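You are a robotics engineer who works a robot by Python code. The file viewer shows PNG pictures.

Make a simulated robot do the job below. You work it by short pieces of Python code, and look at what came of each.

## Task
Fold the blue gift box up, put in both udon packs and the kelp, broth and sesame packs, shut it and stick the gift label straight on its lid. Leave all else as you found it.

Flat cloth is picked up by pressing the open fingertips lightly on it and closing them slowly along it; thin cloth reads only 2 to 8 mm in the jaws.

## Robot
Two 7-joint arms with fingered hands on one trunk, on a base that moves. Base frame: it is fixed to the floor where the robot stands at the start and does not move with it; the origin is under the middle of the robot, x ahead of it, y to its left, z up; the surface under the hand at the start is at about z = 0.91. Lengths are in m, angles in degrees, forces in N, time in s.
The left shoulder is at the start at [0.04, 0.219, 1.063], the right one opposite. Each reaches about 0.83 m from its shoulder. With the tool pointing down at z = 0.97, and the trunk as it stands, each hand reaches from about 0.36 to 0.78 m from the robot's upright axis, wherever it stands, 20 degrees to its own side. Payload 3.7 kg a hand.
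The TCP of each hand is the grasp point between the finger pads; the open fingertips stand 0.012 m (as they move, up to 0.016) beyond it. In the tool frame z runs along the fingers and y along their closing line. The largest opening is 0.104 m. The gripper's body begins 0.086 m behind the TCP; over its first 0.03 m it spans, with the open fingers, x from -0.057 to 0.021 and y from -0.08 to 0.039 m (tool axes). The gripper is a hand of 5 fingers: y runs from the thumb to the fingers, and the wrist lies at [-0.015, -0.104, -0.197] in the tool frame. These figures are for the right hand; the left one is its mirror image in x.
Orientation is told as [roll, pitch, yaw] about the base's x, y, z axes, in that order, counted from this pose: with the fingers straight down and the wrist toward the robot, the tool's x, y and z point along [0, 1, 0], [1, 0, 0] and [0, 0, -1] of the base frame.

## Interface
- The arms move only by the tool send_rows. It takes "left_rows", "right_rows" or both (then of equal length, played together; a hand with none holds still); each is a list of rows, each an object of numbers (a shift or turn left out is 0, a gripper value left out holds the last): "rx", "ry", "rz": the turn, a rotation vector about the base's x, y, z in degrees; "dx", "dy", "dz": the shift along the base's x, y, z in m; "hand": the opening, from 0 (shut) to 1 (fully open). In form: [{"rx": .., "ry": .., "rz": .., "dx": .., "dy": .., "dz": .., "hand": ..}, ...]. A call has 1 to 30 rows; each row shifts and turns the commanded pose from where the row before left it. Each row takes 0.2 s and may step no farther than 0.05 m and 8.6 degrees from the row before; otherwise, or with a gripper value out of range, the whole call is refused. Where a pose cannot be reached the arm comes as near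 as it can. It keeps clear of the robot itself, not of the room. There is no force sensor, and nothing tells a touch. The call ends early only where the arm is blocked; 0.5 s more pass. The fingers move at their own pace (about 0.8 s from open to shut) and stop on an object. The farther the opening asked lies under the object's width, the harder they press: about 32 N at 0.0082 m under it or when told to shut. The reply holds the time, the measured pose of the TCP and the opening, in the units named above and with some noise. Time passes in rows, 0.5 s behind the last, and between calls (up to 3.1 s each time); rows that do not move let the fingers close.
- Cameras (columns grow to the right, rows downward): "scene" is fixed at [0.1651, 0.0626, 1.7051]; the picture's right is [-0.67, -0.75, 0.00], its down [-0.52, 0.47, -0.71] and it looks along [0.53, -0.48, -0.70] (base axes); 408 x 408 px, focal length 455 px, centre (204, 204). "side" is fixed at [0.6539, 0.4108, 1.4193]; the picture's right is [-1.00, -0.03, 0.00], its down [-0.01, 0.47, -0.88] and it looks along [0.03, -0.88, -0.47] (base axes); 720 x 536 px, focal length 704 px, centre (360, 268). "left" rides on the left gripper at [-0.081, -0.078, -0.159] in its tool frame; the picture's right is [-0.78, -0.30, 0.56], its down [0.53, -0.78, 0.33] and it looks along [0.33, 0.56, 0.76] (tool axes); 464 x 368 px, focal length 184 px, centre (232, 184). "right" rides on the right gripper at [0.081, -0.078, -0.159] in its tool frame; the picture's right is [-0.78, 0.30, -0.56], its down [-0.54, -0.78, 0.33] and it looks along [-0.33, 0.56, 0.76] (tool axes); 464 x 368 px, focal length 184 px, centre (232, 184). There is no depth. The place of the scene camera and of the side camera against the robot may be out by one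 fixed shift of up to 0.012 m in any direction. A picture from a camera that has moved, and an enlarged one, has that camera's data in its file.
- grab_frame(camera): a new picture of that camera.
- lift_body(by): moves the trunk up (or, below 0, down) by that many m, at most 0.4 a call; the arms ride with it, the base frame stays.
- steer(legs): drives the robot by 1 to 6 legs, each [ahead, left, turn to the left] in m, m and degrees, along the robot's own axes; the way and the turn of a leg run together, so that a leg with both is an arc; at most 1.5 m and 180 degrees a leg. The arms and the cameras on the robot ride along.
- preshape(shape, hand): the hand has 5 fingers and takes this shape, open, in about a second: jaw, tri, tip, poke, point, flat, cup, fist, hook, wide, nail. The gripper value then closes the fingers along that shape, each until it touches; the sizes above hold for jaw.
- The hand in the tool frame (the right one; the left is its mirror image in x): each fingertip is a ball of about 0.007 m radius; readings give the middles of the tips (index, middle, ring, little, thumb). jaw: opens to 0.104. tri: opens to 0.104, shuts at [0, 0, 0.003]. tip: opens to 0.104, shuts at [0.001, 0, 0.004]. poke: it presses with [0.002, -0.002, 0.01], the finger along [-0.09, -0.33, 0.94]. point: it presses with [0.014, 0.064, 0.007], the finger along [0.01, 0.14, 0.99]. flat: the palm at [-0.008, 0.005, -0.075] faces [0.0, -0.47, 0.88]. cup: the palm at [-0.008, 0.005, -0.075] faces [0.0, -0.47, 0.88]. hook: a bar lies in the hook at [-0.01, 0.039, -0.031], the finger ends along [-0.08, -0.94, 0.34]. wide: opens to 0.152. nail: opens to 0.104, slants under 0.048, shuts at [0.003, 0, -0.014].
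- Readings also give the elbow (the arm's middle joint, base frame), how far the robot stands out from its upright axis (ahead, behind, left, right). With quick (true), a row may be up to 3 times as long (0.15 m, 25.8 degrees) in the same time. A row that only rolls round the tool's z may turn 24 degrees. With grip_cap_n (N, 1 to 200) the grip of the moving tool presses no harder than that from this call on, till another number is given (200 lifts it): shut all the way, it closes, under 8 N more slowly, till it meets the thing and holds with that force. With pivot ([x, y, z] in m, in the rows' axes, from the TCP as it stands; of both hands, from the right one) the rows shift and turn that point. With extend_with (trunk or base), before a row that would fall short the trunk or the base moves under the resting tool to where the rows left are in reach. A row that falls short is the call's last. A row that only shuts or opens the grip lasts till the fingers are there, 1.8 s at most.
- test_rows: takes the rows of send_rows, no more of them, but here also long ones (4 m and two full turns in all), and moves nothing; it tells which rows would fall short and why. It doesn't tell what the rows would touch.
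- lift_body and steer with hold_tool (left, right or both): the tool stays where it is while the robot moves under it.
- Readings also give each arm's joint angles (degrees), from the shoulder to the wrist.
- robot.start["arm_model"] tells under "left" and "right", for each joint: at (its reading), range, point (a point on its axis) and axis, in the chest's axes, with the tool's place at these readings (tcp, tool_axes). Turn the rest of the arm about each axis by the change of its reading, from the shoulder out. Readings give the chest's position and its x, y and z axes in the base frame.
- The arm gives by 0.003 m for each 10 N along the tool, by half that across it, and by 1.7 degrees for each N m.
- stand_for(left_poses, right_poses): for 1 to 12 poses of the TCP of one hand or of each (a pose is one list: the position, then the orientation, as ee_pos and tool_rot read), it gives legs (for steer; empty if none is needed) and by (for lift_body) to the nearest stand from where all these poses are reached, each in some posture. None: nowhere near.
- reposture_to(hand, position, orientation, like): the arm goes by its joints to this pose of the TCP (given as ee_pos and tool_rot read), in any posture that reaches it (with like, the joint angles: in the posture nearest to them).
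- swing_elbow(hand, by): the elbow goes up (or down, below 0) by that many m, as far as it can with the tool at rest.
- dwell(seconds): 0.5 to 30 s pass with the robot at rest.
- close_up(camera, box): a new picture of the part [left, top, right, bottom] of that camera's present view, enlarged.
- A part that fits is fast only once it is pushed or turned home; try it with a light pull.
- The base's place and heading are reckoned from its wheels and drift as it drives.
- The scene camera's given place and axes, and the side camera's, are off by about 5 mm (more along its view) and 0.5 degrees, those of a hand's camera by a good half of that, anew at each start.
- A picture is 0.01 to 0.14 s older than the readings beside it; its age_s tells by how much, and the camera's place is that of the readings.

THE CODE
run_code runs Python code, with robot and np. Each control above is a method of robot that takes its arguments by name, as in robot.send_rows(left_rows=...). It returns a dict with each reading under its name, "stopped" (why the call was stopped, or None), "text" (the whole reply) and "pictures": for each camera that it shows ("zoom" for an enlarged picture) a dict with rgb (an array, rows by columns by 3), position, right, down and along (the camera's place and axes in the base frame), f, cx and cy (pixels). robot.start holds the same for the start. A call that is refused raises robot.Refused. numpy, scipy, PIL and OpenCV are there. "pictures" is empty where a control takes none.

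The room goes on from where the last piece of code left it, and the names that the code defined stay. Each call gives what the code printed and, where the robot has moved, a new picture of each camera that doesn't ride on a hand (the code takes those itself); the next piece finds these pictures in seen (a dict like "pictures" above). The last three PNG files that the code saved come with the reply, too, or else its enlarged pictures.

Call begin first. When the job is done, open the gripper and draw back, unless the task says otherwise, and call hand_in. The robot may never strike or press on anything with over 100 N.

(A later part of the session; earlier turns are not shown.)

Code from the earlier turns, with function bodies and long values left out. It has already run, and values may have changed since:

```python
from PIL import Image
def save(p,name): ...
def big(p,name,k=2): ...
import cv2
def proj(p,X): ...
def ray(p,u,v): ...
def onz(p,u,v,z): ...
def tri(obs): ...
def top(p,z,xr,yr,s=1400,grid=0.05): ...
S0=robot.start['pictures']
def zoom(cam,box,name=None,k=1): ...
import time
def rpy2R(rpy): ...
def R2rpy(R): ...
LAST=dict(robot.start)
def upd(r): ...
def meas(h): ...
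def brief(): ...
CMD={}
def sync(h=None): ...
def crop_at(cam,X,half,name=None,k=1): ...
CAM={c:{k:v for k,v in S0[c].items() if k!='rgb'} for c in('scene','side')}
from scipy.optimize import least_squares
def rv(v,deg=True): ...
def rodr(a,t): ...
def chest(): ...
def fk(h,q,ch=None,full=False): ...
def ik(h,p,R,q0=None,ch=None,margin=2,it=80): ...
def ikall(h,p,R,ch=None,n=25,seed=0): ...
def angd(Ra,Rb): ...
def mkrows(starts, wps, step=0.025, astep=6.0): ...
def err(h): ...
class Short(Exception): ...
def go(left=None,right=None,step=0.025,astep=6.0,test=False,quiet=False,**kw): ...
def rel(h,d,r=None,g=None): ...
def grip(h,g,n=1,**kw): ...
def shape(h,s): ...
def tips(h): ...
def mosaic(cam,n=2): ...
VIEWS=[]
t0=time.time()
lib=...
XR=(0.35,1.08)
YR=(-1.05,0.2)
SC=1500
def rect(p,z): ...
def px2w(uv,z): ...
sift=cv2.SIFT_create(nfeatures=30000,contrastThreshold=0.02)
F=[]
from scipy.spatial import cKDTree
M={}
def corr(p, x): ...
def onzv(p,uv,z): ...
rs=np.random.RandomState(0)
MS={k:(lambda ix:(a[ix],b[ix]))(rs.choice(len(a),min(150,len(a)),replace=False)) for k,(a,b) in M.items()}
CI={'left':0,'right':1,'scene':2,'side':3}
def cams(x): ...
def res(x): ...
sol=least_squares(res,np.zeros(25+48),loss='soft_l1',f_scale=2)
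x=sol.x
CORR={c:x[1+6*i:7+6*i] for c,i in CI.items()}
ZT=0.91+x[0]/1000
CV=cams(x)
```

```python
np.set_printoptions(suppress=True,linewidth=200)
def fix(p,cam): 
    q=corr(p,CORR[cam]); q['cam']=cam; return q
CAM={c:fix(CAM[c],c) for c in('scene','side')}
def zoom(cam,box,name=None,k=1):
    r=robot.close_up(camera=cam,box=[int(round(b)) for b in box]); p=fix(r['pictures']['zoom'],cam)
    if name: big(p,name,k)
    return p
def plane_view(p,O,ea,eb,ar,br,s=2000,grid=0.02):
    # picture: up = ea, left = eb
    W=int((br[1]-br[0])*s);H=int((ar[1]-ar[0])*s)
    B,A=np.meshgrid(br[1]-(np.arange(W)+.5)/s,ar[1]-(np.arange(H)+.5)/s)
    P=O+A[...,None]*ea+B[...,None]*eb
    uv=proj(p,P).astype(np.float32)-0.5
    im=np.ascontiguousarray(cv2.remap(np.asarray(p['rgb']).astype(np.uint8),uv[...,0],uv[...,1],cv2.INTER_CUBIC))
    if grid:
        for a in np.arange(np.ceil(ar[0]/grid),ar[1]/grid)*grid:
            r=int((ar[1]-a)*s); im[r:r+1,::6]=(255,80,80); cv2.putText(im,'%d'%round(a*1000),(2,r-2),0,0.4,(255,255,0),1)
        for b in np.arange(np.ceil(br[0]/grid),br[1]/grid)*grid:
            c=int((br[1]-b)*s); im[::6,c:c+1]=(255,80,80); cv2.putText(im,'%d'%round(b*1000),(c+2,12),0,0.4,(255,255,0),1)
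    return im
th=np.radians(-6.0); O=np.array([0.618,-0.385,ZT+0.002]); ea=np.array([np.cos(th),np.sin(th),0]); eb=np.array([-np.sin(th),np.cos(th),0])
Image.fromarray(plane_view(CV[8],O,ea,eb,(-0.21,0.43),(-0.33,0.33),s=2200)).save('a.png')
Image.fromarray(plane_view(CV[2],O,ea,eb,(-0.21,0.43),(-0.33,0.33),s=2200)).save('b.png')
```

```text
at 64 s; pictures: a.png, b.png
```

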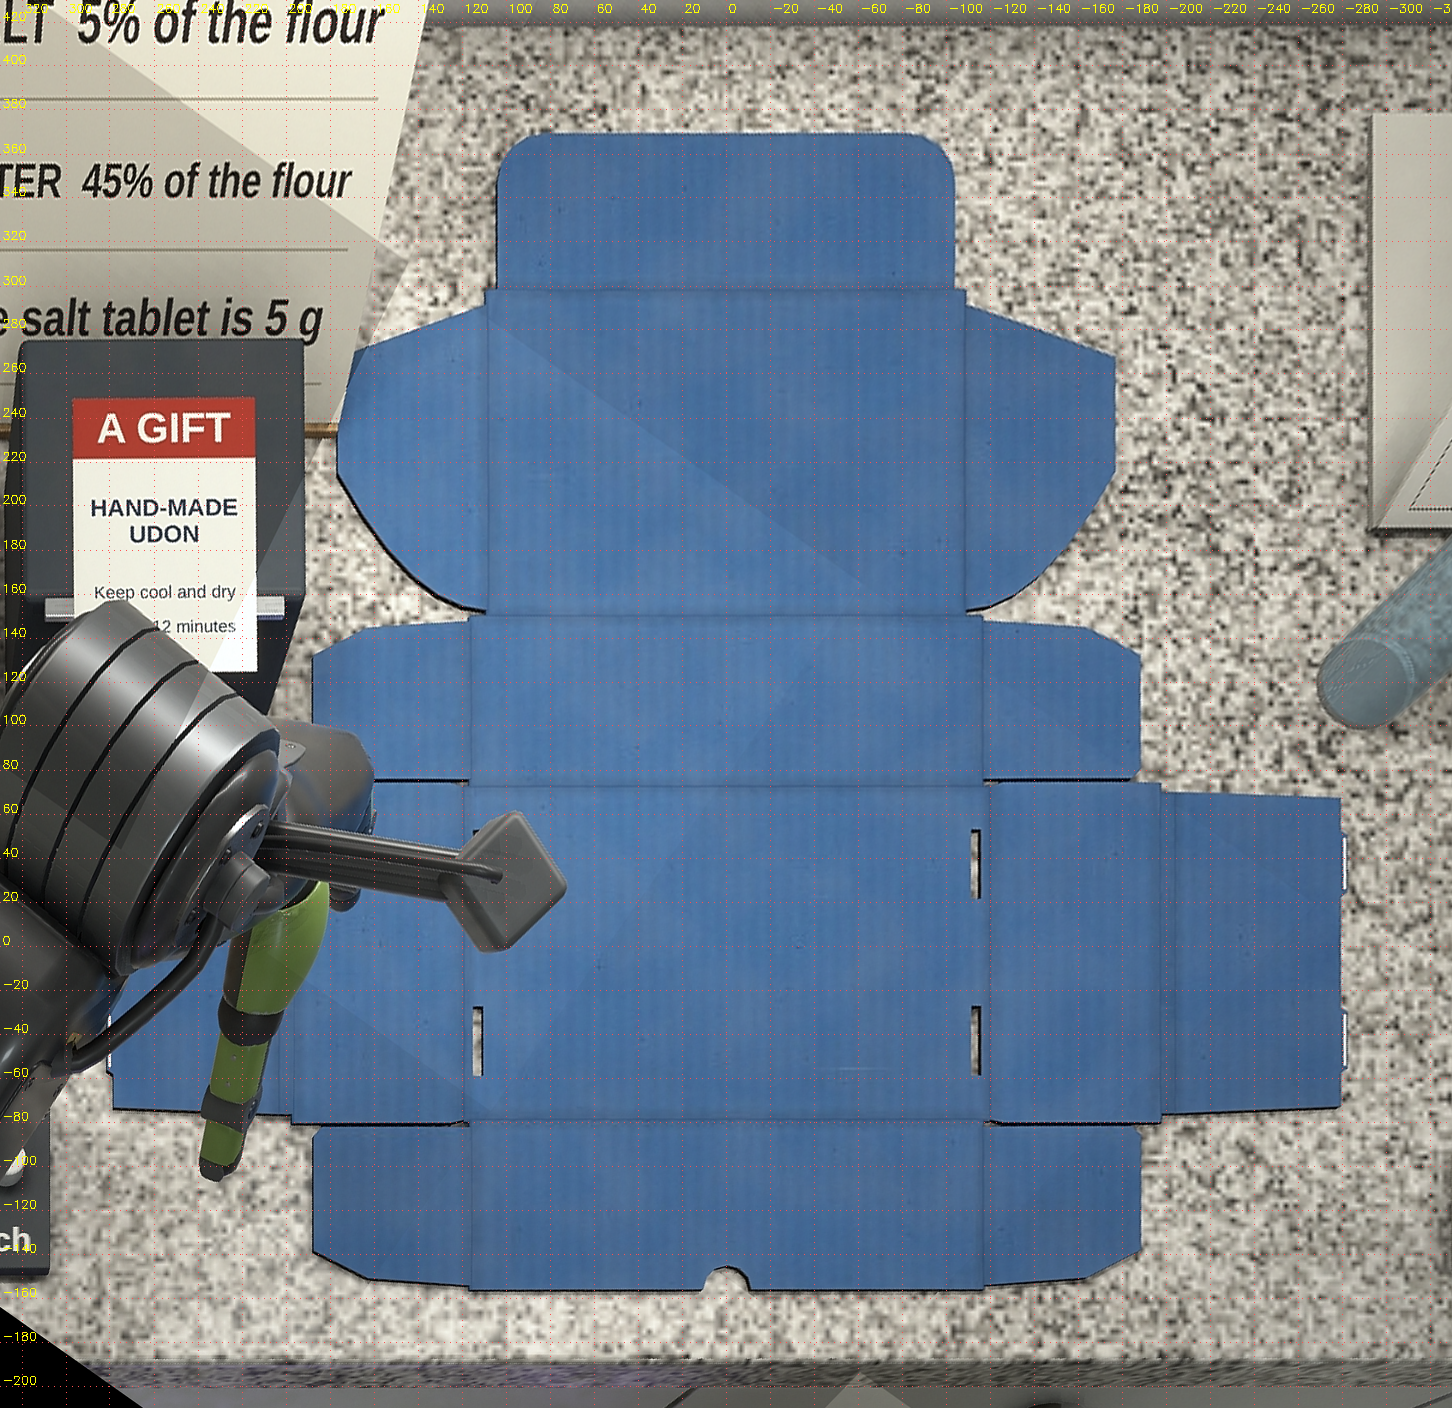

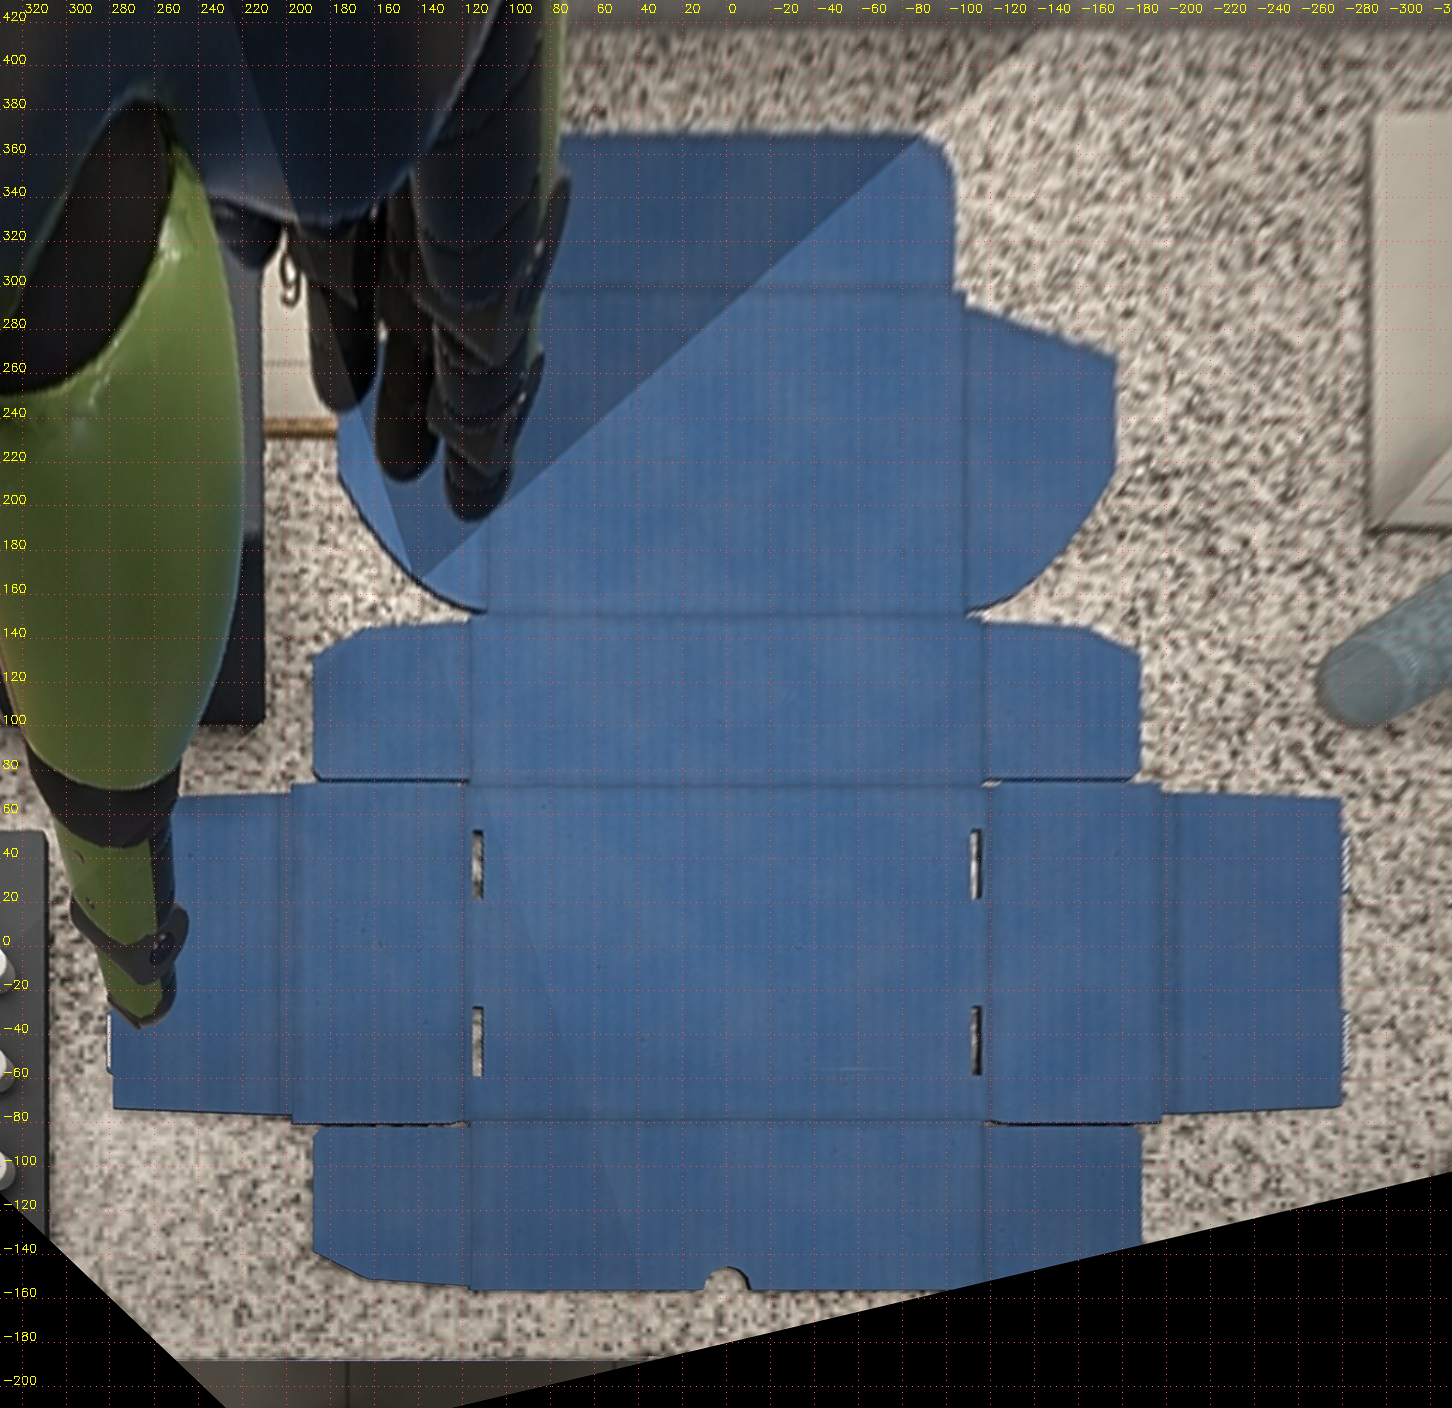

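```python
lib2=r'''
TH=np.radians(-6.0); RW=rv([0,0,-6.0]); 
OW=np.array([0.618,-0.385,0.0])-0.003*RW[:,0]
def Wp(a,b=None,z=None):
    v=np.asarray(a if b is None else [a,b,z],float)/1000
    return OW+v@RW.T+np.array([0,0,ZT])
def toW(p): return (np.asarray(p)-OW-np.array([0,0,ZT]))@RW*1000
def WR(roll=0,pitch=0,yaw=0): return RW@rpy2R([roll,pitch,yaw])
def Wrpy(R): return np.round(R2rpy(RW.T@R),1)
def pose(w,R,off=(0,0,0),g=None):
    # tool point off (mm, tool frame) at W point w
    return (Wp(w)-R@np.asarray(off,float)/1000,R,g)
def where(h):
    p,R=meas(h); print(h,'W',np.round(toW(p),1),Wrpy(R),'err',np.round(RW.T@err(h)[0],1),err(h)[1],'q',LAST[h+'_joint angles'],'w',LAST[h+'_gripper_width'])
def tipsW(h): return toW(tips(h))
# box model (mm, flat coordinates); panel: parent, hinge point, outward direction, outline
def mir(P): return [(a,-b) for a,b in P]
def fl(P): return [(-a,b) for a,b in P]
ear=[(78.5,116.5),(78.5,184),(82,188),(135,188),(148,163),(151,116.5)]
wing=[(155,108.5),(158,123),(166,137),(178,150),(196,164),(219,177),(270,177),(294,108.5)]
PAN={'base':(None,None,None,[(-76,-119.5),(76,-119.5),(76,119.5),(-76,119.5)]),
 'F':('base',(-76,0),(-1,0),[(-76,-116.5),(-153,-116.5),(-153,116.5),(-76,116.5)]),
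 'B':('base',(76,0),(1,0),[(76,-116.5),(153.5,-116.5),(153.5,116.5),(76,116.5)]),
 'FL':('F',(0,116.5),(0,1),fl(ear)),'FR':('F',(0,-116.5),(0,-1),fl(mir(ear))),
 'BL':('B',(0,116.5),(0,1),ear),'BR':('B',(0,-116.5),(0,-1),mir(ear)),
 'lid':('B',(153.5,0),(1,0),[(153.5,-108.5),(301,-108.5),(301,108.5),(153.5,108.5)]),
 'WL':('lid',(0,108.5),(0,1),wing),'WR':('lid',(0,-108.5),(0,-1),mir(wing)),
 'T':('lid',(301,0),(1,0),[(301,-104),(352,-104),(366,-98),(372,-84),(372,84),(366,98),(352,104),(301,104)])}
for s,n in((1,'L'),(-1,'R')):
    PAN[n]=('base',(0,119.5*s),(0,s),[(-77.5,119.5*s),(77.5,119.5*s),(77.5,197.5*s),(-77.5,197.5*s)])
    PAN['S'+n]=(n,(0,197.5*s),(0,s),[(-73.5,197.5*s),(73.5,197.5*s),(73.5,204*s),(-73.5,204*s)])
    PAN['I'+n]=('S'+n,(0,204*s),(0,s),[(a,b*s) for a,b in[(-73.5,204),(73.5,204),(70,279),(55,279),(53,282.5),(27,282.5),(25,279),(-25,279),(-27,282.5),(-53,282.5),(-55,279),(-70,279)]])
BOX=dict(a=0.,b=0.,yaw=0.,z=1.0,pitch=0.,roll=0.,**{k:0. for k in PAN if k!='base'})
def ptf(n,st):
    if n=='base': return rv([0,0,st['yaw']])@rv([0,st['pitch'],0])@rv([st['roll'],0,0]),np.array([st['a'],st['b'],st['z']])
    par,hp,o,_=PAN[n]; R,t=ptf(par,st); ax=np.cross([o[0],o[1],0],[0,0,1.]); Ri=rodr(ax,np.radians(st[n])); hp=np.array([hp[0],hp[1],0.])
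    return R@Ri,t+R@(hp-Ri@hp)
def ppt(n,P,st=None,**ov):
    st=dict(st or BOX,**ov); R,t=ptf(n,st); P=np.asarray(P,float)
    if P.shape[-1]==2: P=np.concatenate([P,np.zeros(P.shape[:-1]+(1,))],-1)
    return P@R.T+t
def overlay(p,st=None,k=1,only=None):
    im=np.asarray(p['rgb']).astype(np.uint8)
    im=cv2.resize(im,None,fx=k,fy=k,interpolation=cv2.INTER_CUBIC) if k!=1 else np.ascontiguousarray(im).copy()
    for n in (only or PAN):
        X=Wp(ppt(n,PAN[n][3],st))
        if ((X-p['position'])@p['along']).min()<0.01: continue
        uv=proj(p,X)*k-0.5
        cv2.polylines(im,[np.round(uv*16).astype(np.int32)],True,(255,230,0),1,cv2.LINE_AA,4)
    return im
def view(cam,w,half,name=None,k=1,ov=False):
    # enlarged picture round W point w; half: half width in mm
    p=CAM[cam] if cam in CAM else fix(robot.grab_frame(camera=cam)['pictures'][cam],cam)
    W,H={'side':(720,536),'scene':(408,408)}.get(cam,(464,368))
    X=Wp(w); u,v=proj(p,X); hw=min(W/2,half/1000*p['f']/((X-p['position'])@p['along'])); hh=hw*H/W
    u=np.clip(u,hw,W-hw); v=np.clip(v,hh,H-hh)
    z=zoom(cam,[u-hw,v-hh,u+hw,v+hh])
    im=overlay(z,k=k) if ov else cv2.resize(np.asarray(z['rgb']).astype(np.uint8),None,fx=k,fy=k,interpolation=cv2.INTER_CUBIC)
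    if name: Image.fromarray(im).save(name)
    z['im']=im
    return z
def sheet(ims,name):
    H=max(i.shape[0] for i in ims)
    Image.fromarray(np.hstack([np.pad(i,((0,H-i.shape[0]),(0,0),(0,0))) for i in ims])).save(name)
'''
open('lib2.py','w').write(lib2); exec(lib2)
print(toW(chest()[0]))
for h,b in(('left',100),('right',-100)):
  for pitch in (0,-30):
    s=''
    for yaw in range(-180,180,20):
        o=ikall(h,Wp(-60,b,30),WR(0,pitch,yaw),n=10)
        s+=' %d:'%yaw+(','.join('%s%d'%(nm,max([m for m,q in o if np.sign(q[5])==sg],default=-1)) for nm,sg in(('+',1),('-',-1))) if o else 'x')
    print(h,pitch,s)
```

```text
[-600.67413228    7.33907486  149.1843242 ]
left 0  -180:x -160:x -140:+4,-7 -120:+5,-5 -100:+8,-17 -80:+13,-27 -60:+17,-2 -40:+10,-2 -20:+17,-2 0:+11,--1 20:+5,--1 40:+3,--1 60:+2,--1 80:+2,--1 100:+2,--1 120:+2,--1 140:x 160:x
left -30  -180:x -160:x -140:x -120:+4,-3 -100:+24,-28 -80:+34,-29 -60:+22,-43 -40:+28,-29 -20:+5,-7 0:+13,-2 20:+7,-2 40:+3,-2 60:+2,--1 80:+2,--1 100:x 120:x 140:x 160:x
right 0  -180:x -160:x -140:x -120:+2,--1 -100:+2,--1 -80:+2,--1 -60:+2,--1 -40:+4,--1 -20:+6,--1 0:+12,--1 20:+17,-2 40:+7,-2 60:+19,-2 80:+14,-25 100:+8,-15 120:+5,-3 140:+3,-5 160:x
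right -30  -180:x -160:x -140:x -120:x -100:x -80:+2,--1 -60:+2,--1 -40:+3,-2 -20:+2,-2 0:+12,-2 20:+7,-6 40:+30,-30 60:+21,-39 80:+33,-26 100:+24,-27 120:x 140:x 160:x
at 64 s; pictures: none, as the robot has not moved
```

```python
c,C=chest()
for dz in (0.15,):
 for a in (-160,0):
  for h,b in(('right',-100),):
   for pitch in (20,0,-30,-60):
    s=''
    for yaw in range(-120,181,20):
        o=ikall(h,Wp(a,b,30),WR(0,pitch,yaw),ch=(c+[0,0,dz],C),n=10)
        s+=' %d:'%yaw+('/'.join('%d'%(max([m for m,q in o if np.sign(q[5])==sg],default=0)) for nm,sg in(('+',1),('-',-1))) if o else 'x')
    print(dz,a,h,pitch,s)
```

```text
0.15 -160 right 20  -120:3/2 -100:3/0 -80:2/0 -60:2/0 -40:2/0 -20:3/0 0:8/0 20:12/0 40:23/0 60:x 80:0/20 100:0/17 120:15/5 140:14/2 160:6/2 180:7/14
0.15 -160 right 0  -120:2/0 -100:2/0 -80:2/0 -60:3/0 -40:2/2 -20:3/2 0:8/2 20:11/2 40:24/2 60:0/31 80:0/13 100:0/8 120:0/2 140:0/2 160:14/2 180:6/2
0.15 -160 right -30  -120:x -100:2/0 -80:2/0 -60:2/2 -40:2/6 -20:2/12 0:0/10 20:0/10 40:2/17 60:0/17 80:16/10 100:9/33 120:2/21 140:0/8 160:x 180:x
0.15 -160 right -60  -120:x -100:x -80:x -60:0/8 -40:2/19 -20:6/29 0:3/22 20:2/21 40:28/5 60:0/13 80:8/18 100:0/22 120:0/3 140:x 160:x 180:x
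0.15 0 right 20  -120:6/0 -100:7/2 -80:8/2 -60:10/2 -40:15/2 -20:20/3 0:25/3 20:12/4 40:5/5 60:21/4 80:17/25 100:24/21 120:14/16 140:2/13 160:11/11 180:9/12
0.15 0 right 0  -120:x -100:6/2 -80:2/2 -60:8/3 -40:2/3 -20:2/3 0:7/3 20:7/3 40:2/43 60:25/35 80:2/27 100:2/19 120:x 140:x 160:x 180:x
0.15 0 right -30  -120:x -100:x -80:x -60:2/2 -40:2/4 -20:5/31 0:0/21 20:2/24 40:5/33 60:18/22 80:6/21 100:x 120:x 140:x 160:x 180:x
0.15 0 right -60  -120:x -100:x -80:x -60:2/2 -40:2/12 -20:2/23 0:2/31 20:2/40 40:57/9 60:0/26 80:8/11 100:x 120:x 140:x 160:x 180:x
at 64 s; pictures: none, as the robot has not moved
```

```python
upd(robot.lift_body(by=0.10)); sync()
shape('left','poke'); shape('right','nail'); sync(); where('left'); where('right')
POKE={'left':(-1,7,5.7),'right':(1,7,5.7)}
go(left=pose([0,90,120],WR(0,-10,-35),POKE['left']),test=True)
r=robot.reposture_to(hand='left',position=pose([0,110,150],WR(0,-10,-50),POKE['left'])[0].tolist(),orientation=R2rpy(WR(0,-10,-50)).tolist(),like=[100,40,-60,90,80,-80,10]); upd(r); sync()
print(r['text'])
```

```text
left W [-104.8  240.6  230.3] [-13.6   5.6 -22. ] err [0. 0. 0.] [0. 0. 0.] q [93.0, 54.9, -59.2, 93.2, -85.1, 89.2, -156.1] w 0.0001
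right W [-133.4 -288.8  232.8] [14.5  3.5 22.6] err [0. 0. 0.] [0. 0. 0.] q [90.1, 64.1, -55.2, 95.1, 99.8, -89.1, 16.3] w 0.1034
every row is in reach
left fingertips at the last pose, as now bent (base frame): [[0.617, -0.291, 1.036], [0.615, -0.275, 1.084], [0.622, -0.26, 1.093], [0.629, -0.249, 1.098], [0.607, -0.287, 1.079]]
t: 75.8
left_ee_pos: [0.6242, -0.2686, 1.0694]
left_tool_rot: [0.1, -10.1, -55.8]
left_gripper_width: 0.0001
left_shape: poke
left_fingertips: [[-0.0018, -0.001, 0.0031], [0.0086, -0.0045, -0.0475], [0.0243, -0.0073, -0.0563], [0.037, -0.0083, -0.0616], [-0.0052, -0.0035, -0.0412]]
left_joint angles: [86.2, 38.7, -67.8, 83.1, 89.8, -62.3, -7.0]
left_elbow: [0.3594, 0.0504, 1.1536]
right_ee_pos: [0.4518, -0.6581, 1.147]
right_tool_rot: [14.5, 3.5, 16.6]
right_gripper_width: 0.1039
right_shape: nail
right_fingertips: [[0.0006, 0.0572, 0.0019], [-0.0088, -0.0026, -0.0474], [-0.0246, -0.0074, -0.0547], [-0.0356, -0.0082, -0.0617], [0.0004, -0.0598, 0.0028]]
right_joint angles: [90.2, 64.1, -55.2, 95.1, 99.8, -89.3, 16.3]
right_elbow: [0.1541, -0.8325, 1.1748]
trunk travel left (down, up): [-0.4, 0.071]
robot x, y, heading: [0.016, -0.3164, -6.3]
stands out: [0.649, 0.344, 0.479, 0.57]
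chest position: [0.0206, -0.3165, 1.161]
chest axes: [[0.9937, -0.1121, -0.0025], [0.1121, 0.9937, 0.0008], [0.0024, -0.001, 1.0]]
at 76 s; pictures: scene, side
```

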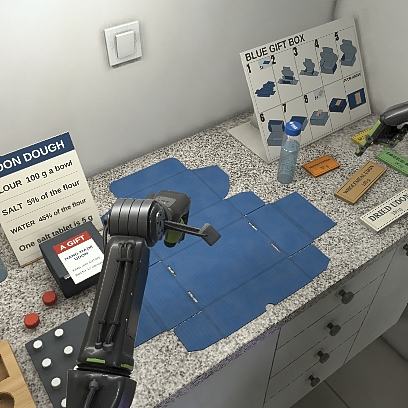

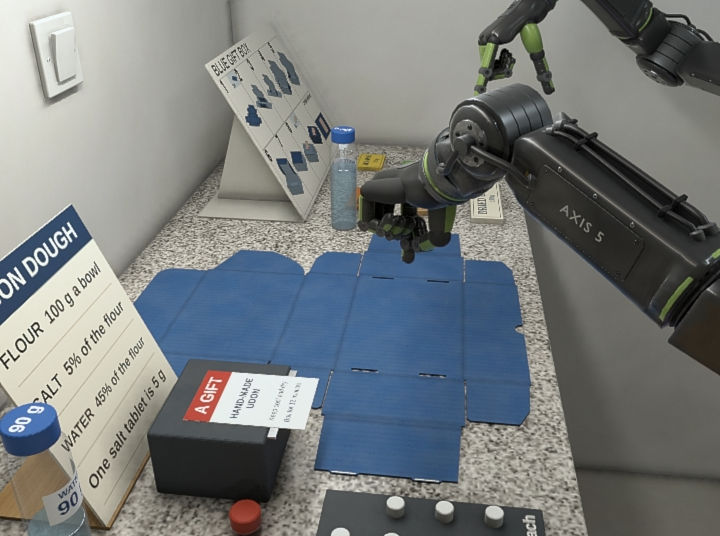

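```python
POKE={'left':(-1.8,-1,3.1),'right':(1.8,-1,3.1)}
RL=WR(0,-10,-50)
go(left=pose([0,70,25],RL,POKE['left']))
for z in [18,14,12,10,9,8,7,6,5]:
    go(left=pose([0,70,z],RL,POKE['left']),quiet=True)
    print(z,np.round(tipsW('left')[0],1),err('left'),LAST['left_fingertips'][0])
view('side',[0,70,10],50,'a.png')
```

```text
left [ 0.6236 -0.3126  0.9437] [0.1, -10.0, -56.3] err [-0.5  1.8  0.9] [ 0.1 -0.1 -0.3] w 0.0001
18 [-0.6 70.6 17.5] (array([-0.6,  0.6, -0.5]), array([ 0.1, -0.1, -0.3])) [-0.0018, -0.001, 0.0031]
14 [-0.8 71.3 14.6] (array([-0.7,  1.3,  0.6]), array([ 0.1, -0.1, -0.3])) [-0.0018, -0.001, 0.0031]
12 [ 0.7 71.4 12.9] (array([0.8, 1.3, 0.9]), array([ 0.1, -0.1, -0.3])) [-0.0018, -0.001, 0.0031]
10 [-0.1 69.6 11.6] (array([-0.2, -0.4,  1.6]), array([ 0.1, -0.1, -0.3])) [-0.0018, -0.001, 0.0031]
9 [-0.4 71.5  8.5] (array([-0.3,  1.5, -0.5]), array([ 0.1, -0.1, -0.3])) [-0.0018, -0.001, 0.0031]
8 [-1.5 70.4  7.8] (array([-1.5,  0.5, -0.2]), array([ 0.1, -0.1, -0.3])) [-0.0018, -0.001, 0.0031]
7 [-2.  71.   6.7] (array([-1.9,  1.2, -0.3]), array([ 0.1, -0.1, -0.3])) [-0.0018, -0.001, 0.0031]
6 [-1.7 70.8  6.4] (array([-1.6,  0.9,  0.4]), array([ 0.1, -0.1, -0.3])) [-0.0018, -0.001, 0.0031]
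5 [-2.3 71.   4.9] (array([-2.2,  1.2, -0.1]), array([ 0.1, -0.1, -0.3])) [-0.0018, -0.001, 0.0031]
at 83 s; pictures: scene, side, a.png
```

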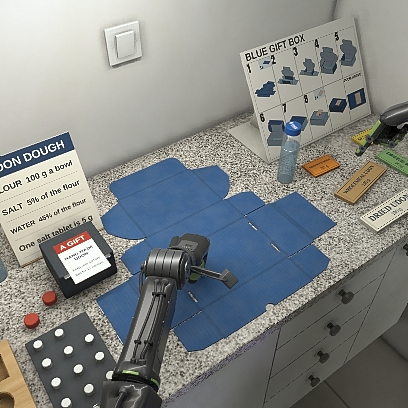

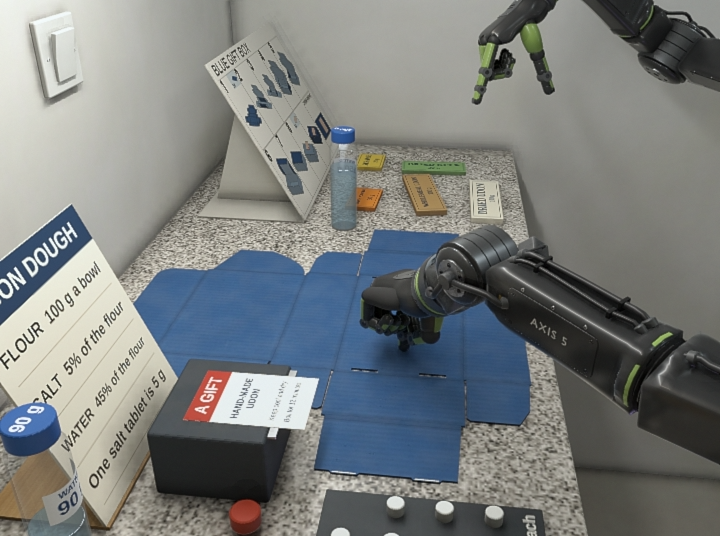

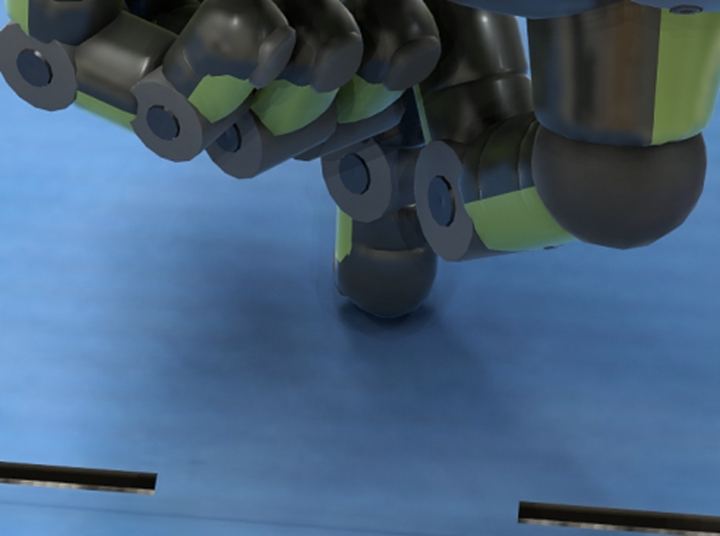

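```python
def avg(h,n=4):
    P=[]
    for i in range(n):
        upd(robot.dwell(seconds=0.5)); P.append(meas(h)[0])
    return np.mean(P,0)
for z in [5,4,3,2,1,0,-1]:
    go(left=pose([0,70,z],RL,POKE['left']),quiet=True)
    e=(avg('left',3)-CMD['left'][0])*1000
    print(z,np.round(e,1),err('left')[1],LAST['left_fingertips'][0],LAST['left_joint angles'],np.round(toW(fk('left',LAST['left_joint angles'])[0]),1))
view('side',[0,70,10],50,'a.png')
```

```text
5 [-2.2  0.8 -0.7] [-0.1 -0.1 -0.3] [-0.0025, 0.0, 0.0022] [71.3, 33.6, -73.0, 81.6, 78.6, -47.0, -6.6] [-1.8 73.   8.4]
4 [-2.2  0.6  0.3] [-0.  -0.1 -0.3] [-0.0025, 0.0, 0.0022] [71.3, 33.6, -72.9, 81.6, 78.5, -47.0, -6.5] [-1.5 73.3  9.2]
3 [-2.2  0.6  1.3] [-0.  -0.1 -0.3] [-0.0025, 0.0, 0.0022] [71.3, 33.6, -72.9, 81.6, 78.5, -47.0, -6.5] [-1.5 73.3  9.2]
2 [-1.7  1.1  3.9] [-0.1  0.1 -0.4] [-0.002, 0.0011, 0.0031] [71.3, 33.6, -72.9, 81.5, 78.5, -46.9, -6.6] [-1.  73.6  9.4]
1 [-1.2 -0.2  4.9] [-0.2 -0.2 -0.3] [-0.0016, 0.0007, 0.0024] [71.2, 33.5, -72.8, 81.2, 78.7, -46.7, -7.0] [-1.2 72.6  9.3]
0 [ 0.1 -1.2  5.7] [-0.4 -0.3 -0.3] [-0.0041, -0.0031, 0.0006] [71.1, 33.4, -72.8, 81.2, 78.6, -46.4, -7.0] [ 0.6 70.2  9. ]
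-1 [-0.1 -0.1  5.2] [-0.2 -0.  -0.3] [-0.0033, -0.0088, -0.0007] [71.1, 33.4, -72.8, 81.2, 78.6, -46.6, -7.0] [-0.1 70.8  8.5]
at 98 s; pictures: scene, side, a.png
```

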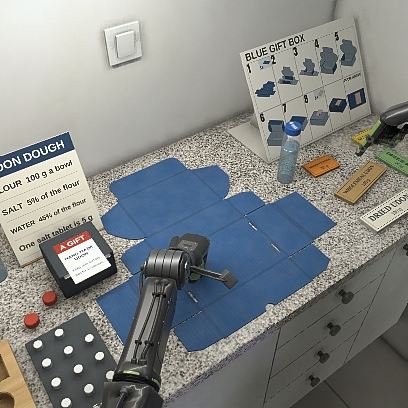

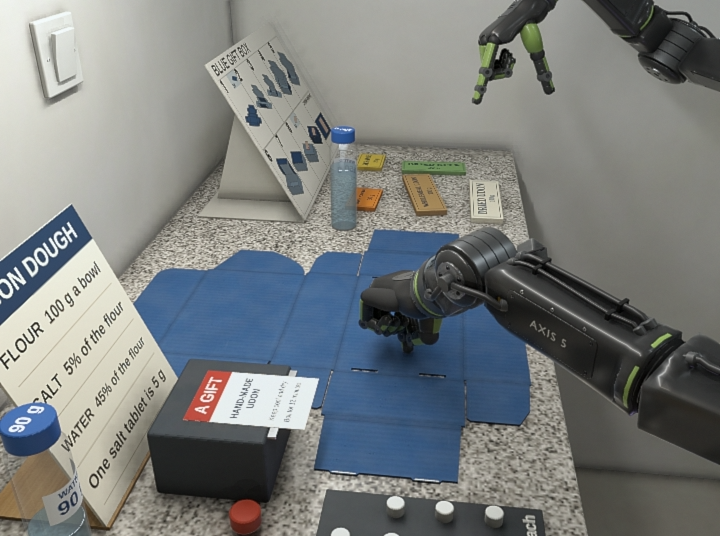

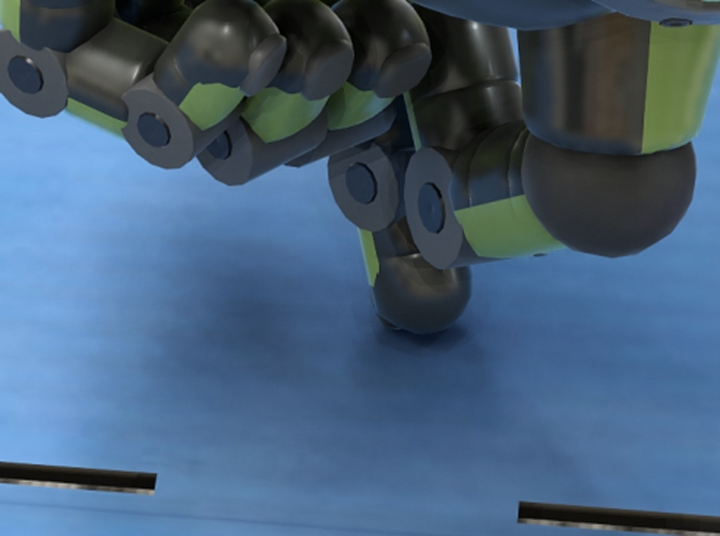

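```python
go(left=pose([0,70,14],RL,POKE['left']))
upd(robot.dwell(seconds=1))
def res2(x): return np.r_[res(x),(x[0]-0.8)/0.02]
sol=least_squares(res2,sol.x,loss='soft_l1',f_scale=2)
x=sol.x; print('z',0.91+x[0]/1000); print(np.round(x[1:25].reshape(4,6),2)); print(np.sqrt(np.mean(res(x)**2))*0.8)
oldCV=CV; oldZT=ZT
CORR={c:x[1+6*i:7+6*i] for c,i in CI.items()}; ZT=0.91+x[0]/1000; CV=cams(x)
CAM={c:fix({k:v for k,v in S0[c].items() if k!='rgb'},c) for c in('scene','side')}
for w in ([0,0],[0,200],[0,-200],[300,0]):
    X=OW+RW@np.array([w[0]/1e3,w[1]/1e3,0])+[0,0,oldZT+.002]; u,v=proj(oldCV[8],X); print(np.round(toW(onz(CV[8],u,v,ZT+.002)),1))
def mark(z,pts,k=1,r=7):
    im=z['im']
    for w in pts:
        X=Wp(w); u,v=proj(z,X)*k; rr=r/1000*z['f']*k/((X-z['position'])@z['along'])
        cv2.circle(im,(int(u*16),int(v*16)),int(rr*16),(255,60,60),1,cv2.LINE_AA,4)
    return im
p=avg('left',4); tp=toW(np.array(LAST['left_fingertips'])@meas('left')[1].T+p); print(tp[0],LAST['left_fingertips'][0])
sheet([mark(view('side',tp[0],45),tp),mark(view('left',tp[0],45,k=1),tp)],'a.png')
```

```text
left [ 0.622  -0.313   0.9291] [-0.1, -9.8, -56.3] err [-2.1  1.4 -2.7] [ 0.1  0.2 -0.3] w 0.0001
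z 0.9108006187284773
[[-0.4   2.5   1.33 -0.29  0.15 -0.25]
 [-1.79  2.94  3.23  0.1   0.34  0.09]
 [-4.05 -1.34 -1.25  0.01 -0.56 -0.36]
 [-4.    1.3   9.42 -0.04  0.4   0.13]]
0.19671242452250604
[0.4 0.1 2. ]
[  0.4 201.2   2. ]
[   0.4 -201.     2. ]
[302.1   0.1   2. ]
[-2.50774338 69.97461262 15.01707903] [-0.0027, -0.0005, 0.0033]
at 102 s; pictures: scene, side, a.png
```

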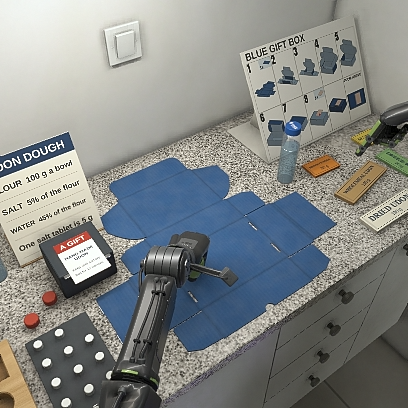

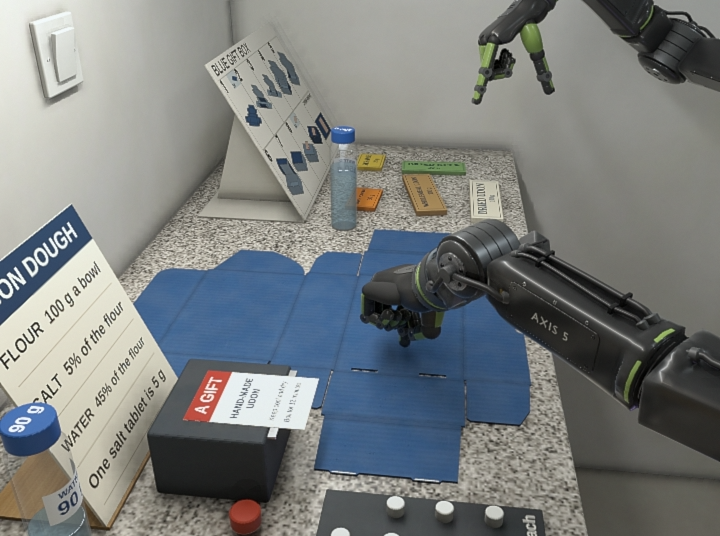

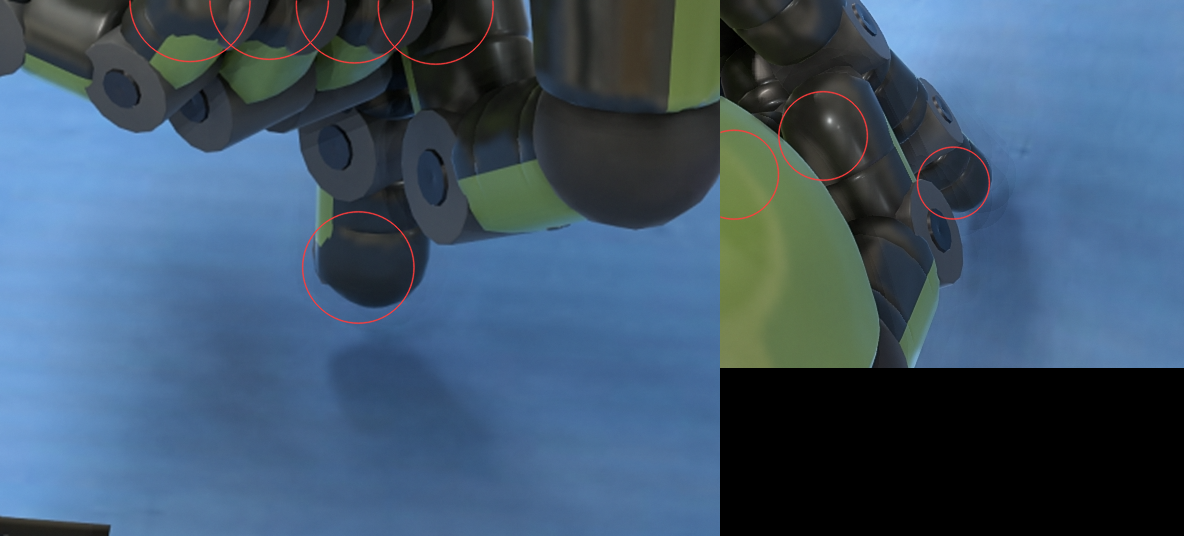

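```python
def settle(h,n=3):
    p=avg(h,n); CMD[h]=(p,meas(h)[1])
settle('left')
go(left=[pose([0,70,100],RL),pose([-200,230,130],WR(0,-10,-50))])
settle('right')
go(right=pose([-30,-80,130],WR(23,0,3)))
where('right')
HP={}
def handpic(sh,g=None):
    if LAST['right_shape']!=sh: shape('right',sh)
    if g is not None: grip('right',g,2)
    upd(robot.dwell(seconds=1.5)); p=avg('right',2); R=meas('right')[1]
    z=view('side',toW(p+R@np.array([0,0,-0.06])),150)
    im=plane_view(z,p,-R[:,2],R[:,1],(-0.03,0.15),(-0.11,0.12),s=2200,grid=0.02)
    cv2.putText(im,'%s %s'%(sh,g),(40,40),0,0.8,(255,0,0),2)
    HP[sh,g]=np.array(LAST['right_fingertips'])*1000; print(sh,g,LAST['right_gripper_width'],np.round(HP[sh,g]).astype(int).tolist())
    return im
ims=[handpic(*a) for a in [('nail',0.46),('nail',0.25),('point',None),('poke',None),('jaw',1),('jaw',0.4),('jaw',0.1),('flat',None),('hook',None),('wide',1),('tip',0.3),('cup',None)]]
Image.fromarray(np.vstack([np.hstack(ims[0:3]),np.hstack(ims[3:6])])).save('a.png')
Image.fromarray(np.vstack([np.hstack(ims[6:9]),np.hstack(ims[9:12])])).save('b.png')
```

```text
left [ 0.4388 -0.1347  1.0443] [0.0, -9.9, -55.9] err [-1.4  0.3  3.5] [0.1 0.1 0.1] w 0.0001
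right [ 0.5777 -0.4602  1.0414] [22.7, -0.4, -2.9] err [0.9 0.9 0.6] [-0.3 -0.4  0.1] w 0.1039
right W [-29.2 -79.  130.6] [22.7 -0.4  3.1] err [0.8 1.  0.6] [-0.3 -0.4  0.1] q [79.0, 37.8, -66.2, 96.7, 64.7, -68.7, 60.6] w 0.1039
nail 0.46 0.0482 [[2, 31, -14], [-10, -4, -47], [-25, -7, -55], [-37, -8, -61], [1, -33, -14]]
nail 0.25 0.0265 [[1, 21, -14], [-9, -4, -48], [-25, -7, -55], [-36, -7, -62], [2, -21, -14]]
point None 0.0 [[14, 64, 1], [-8, -7, -58], [-25, -9, -63], [-37, -10, -66], [18, 31, -27]]
poke None 0.0 [[2, 1, 3], [-9, -4, -46], [-25, -7, -55], [-37, -9, -61], [6, -3, -41]]
jaw 1 0.0984 [[6, 54, 4], [-11, 59, 4], [-27, 59, 0], [-42, 57, -18], [0, -60, 2]]
jaw 0.4 0.0404 [[5, 29, 4], [-11, 28, 4], [-27, 28, 1], [-43, 29, -12], [0, -28, 4]]
jaw 0.1 0.0098 [[6, 11, 4], [-10, 12, 4], [-27, 14, 0], [-43, 14, -13], [0, -13, 3]]
flat None 0.0001 [[12, 97, -26], [-11, 106, -19], [-32, 98, -24], [-56, 75, -37], [41, 57, -47]]
hook None 0.04 [[8, 32, -17], [-11, 38, -10], [-27, 31, -15], [-46, 23, -31], [49, 47, -42]]
wide 1 0.1518 [[6, 84, -15], [-11, 83, -13], [-27, 83, -17], [-45, 75, -36], [0, -84, -17]]
tip 0.3 0.031 [[1, 23, 4], [-9, -4, -48], [-25, -8, -55], [-36, -8, -62], [0, -24, 3]]
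cup None 0.0594 [[19, 97, -26], [-10, 110, -24], [-38, 100, -28], [-64, 77, -39], [53, 40, -34]]
at 161 s; pictures: scene, side, a.png, b.png
```

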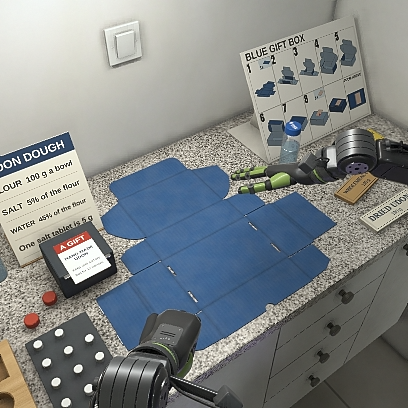

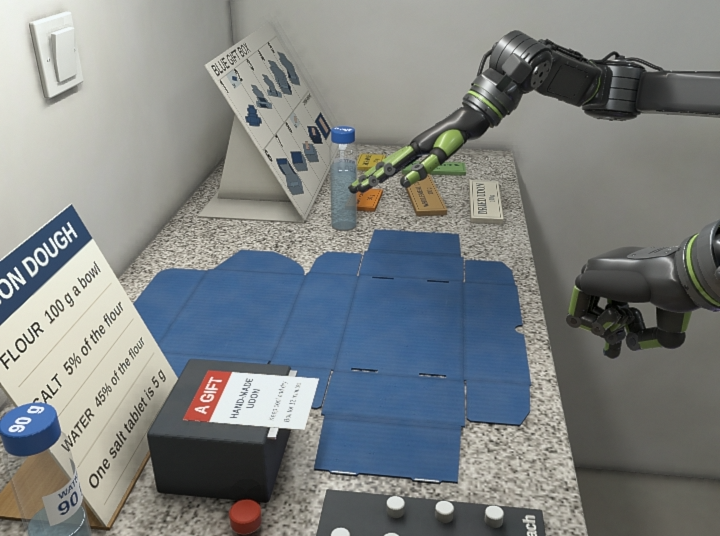

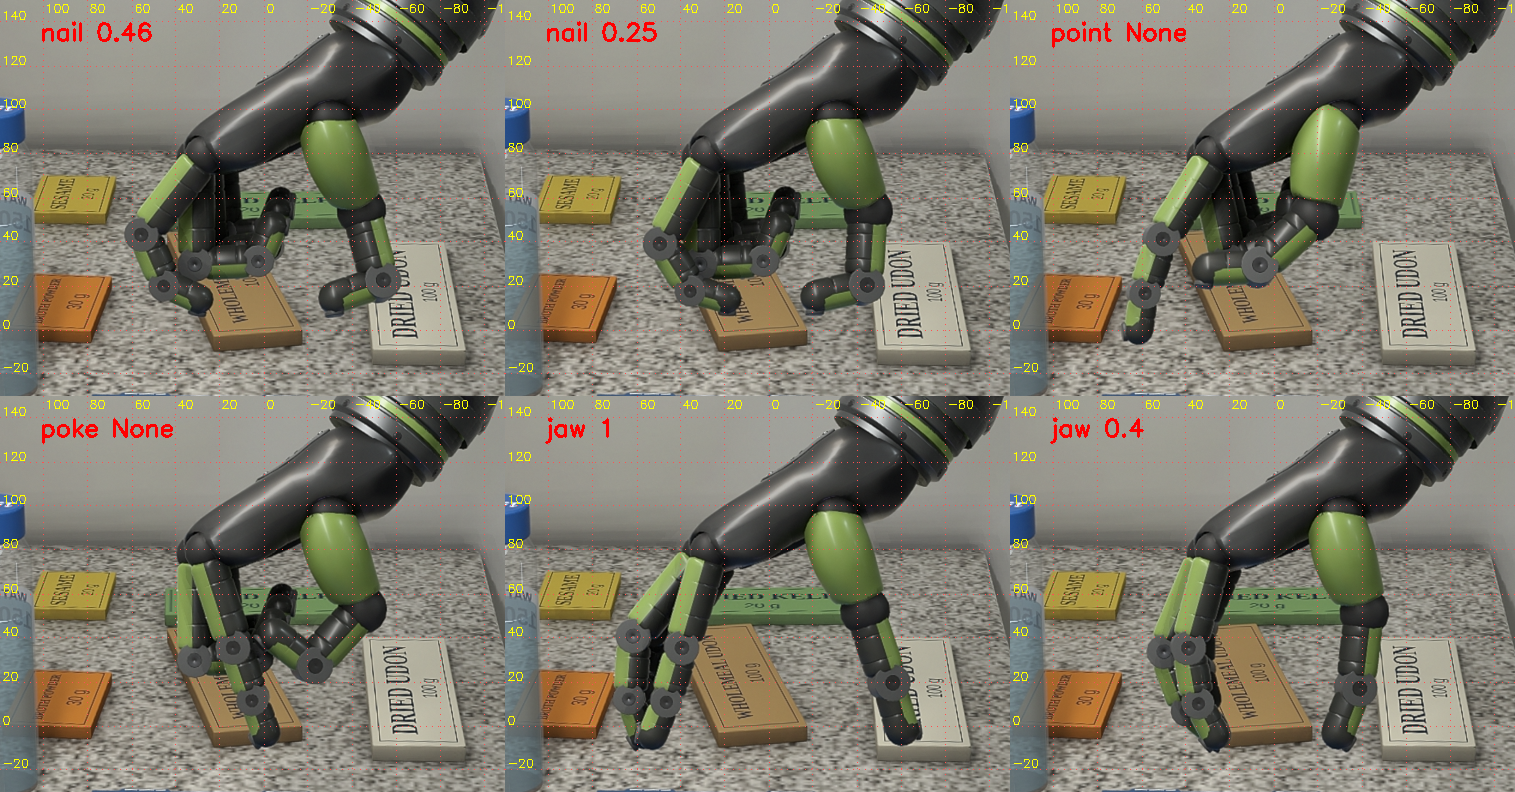

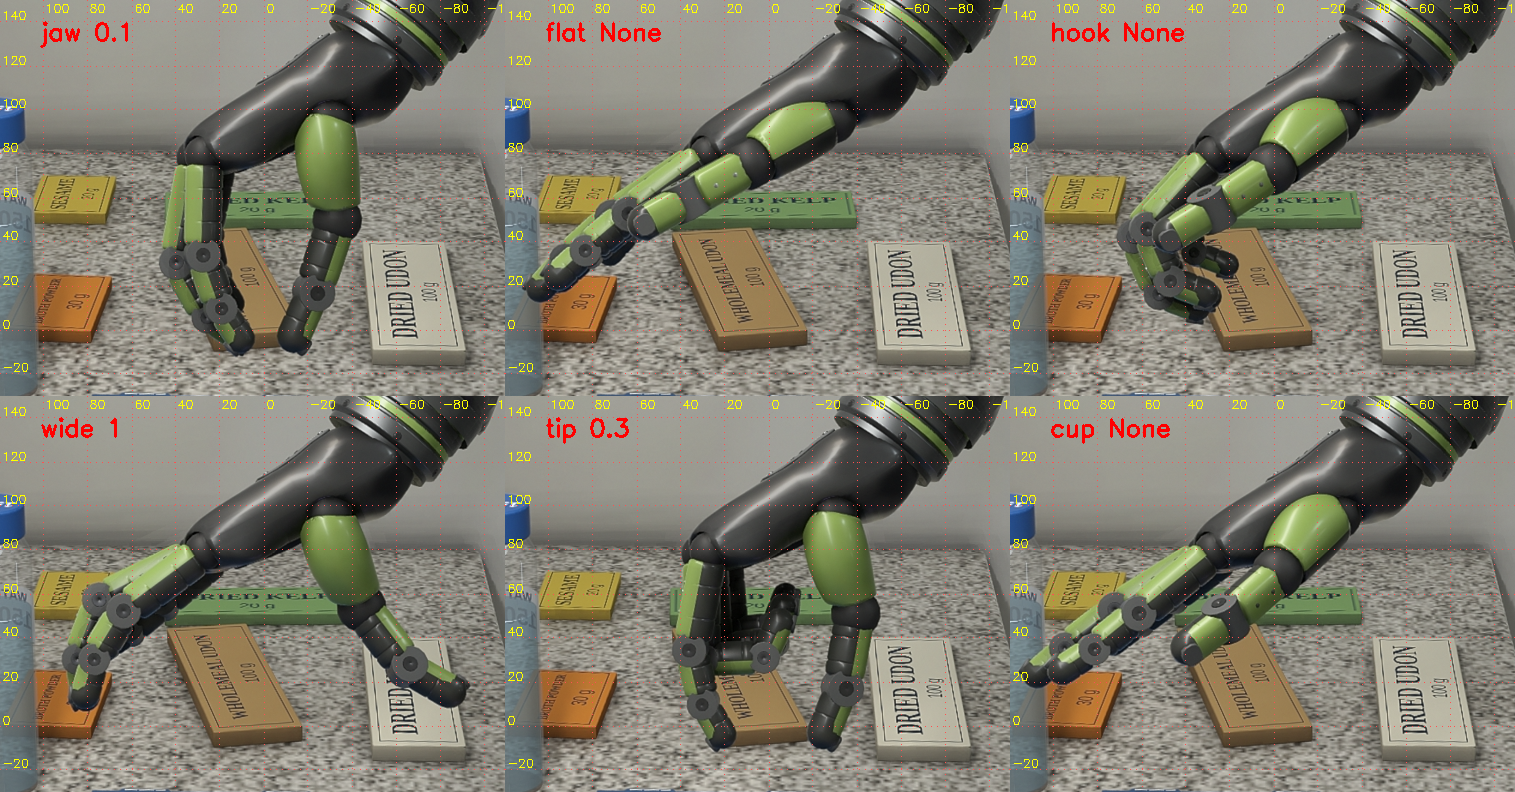

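```python
shape('right','nail'); grip('right',0.44,2); upd(robot.dwell(seconds=2)); p=avg('right',3); R=meas('right')[1]
print(LAST['right_fingertips'],LAST['right_gripper_width'])
z=view('side',toW(p+R@np.array([0,0,-0.015])),70)
Image.fromarray(plane_view(z,p,-R[:,2],R[:,1],(-0.005,0.045),(-0.065,0.065),s=10000,grid=0.005)).save('a.png')
```

```text
[[0.0003, 0.0303, -0.0138], [-0.0088, -0.0042, -0.0476], [-0.0255, -0.0077, -0.0544], [-0.0375, -0.0078, -0.0616], [0.0006, -0.0315, -0.015]] 0.0452
at 167 s; pictures: scene, side, a.png
```

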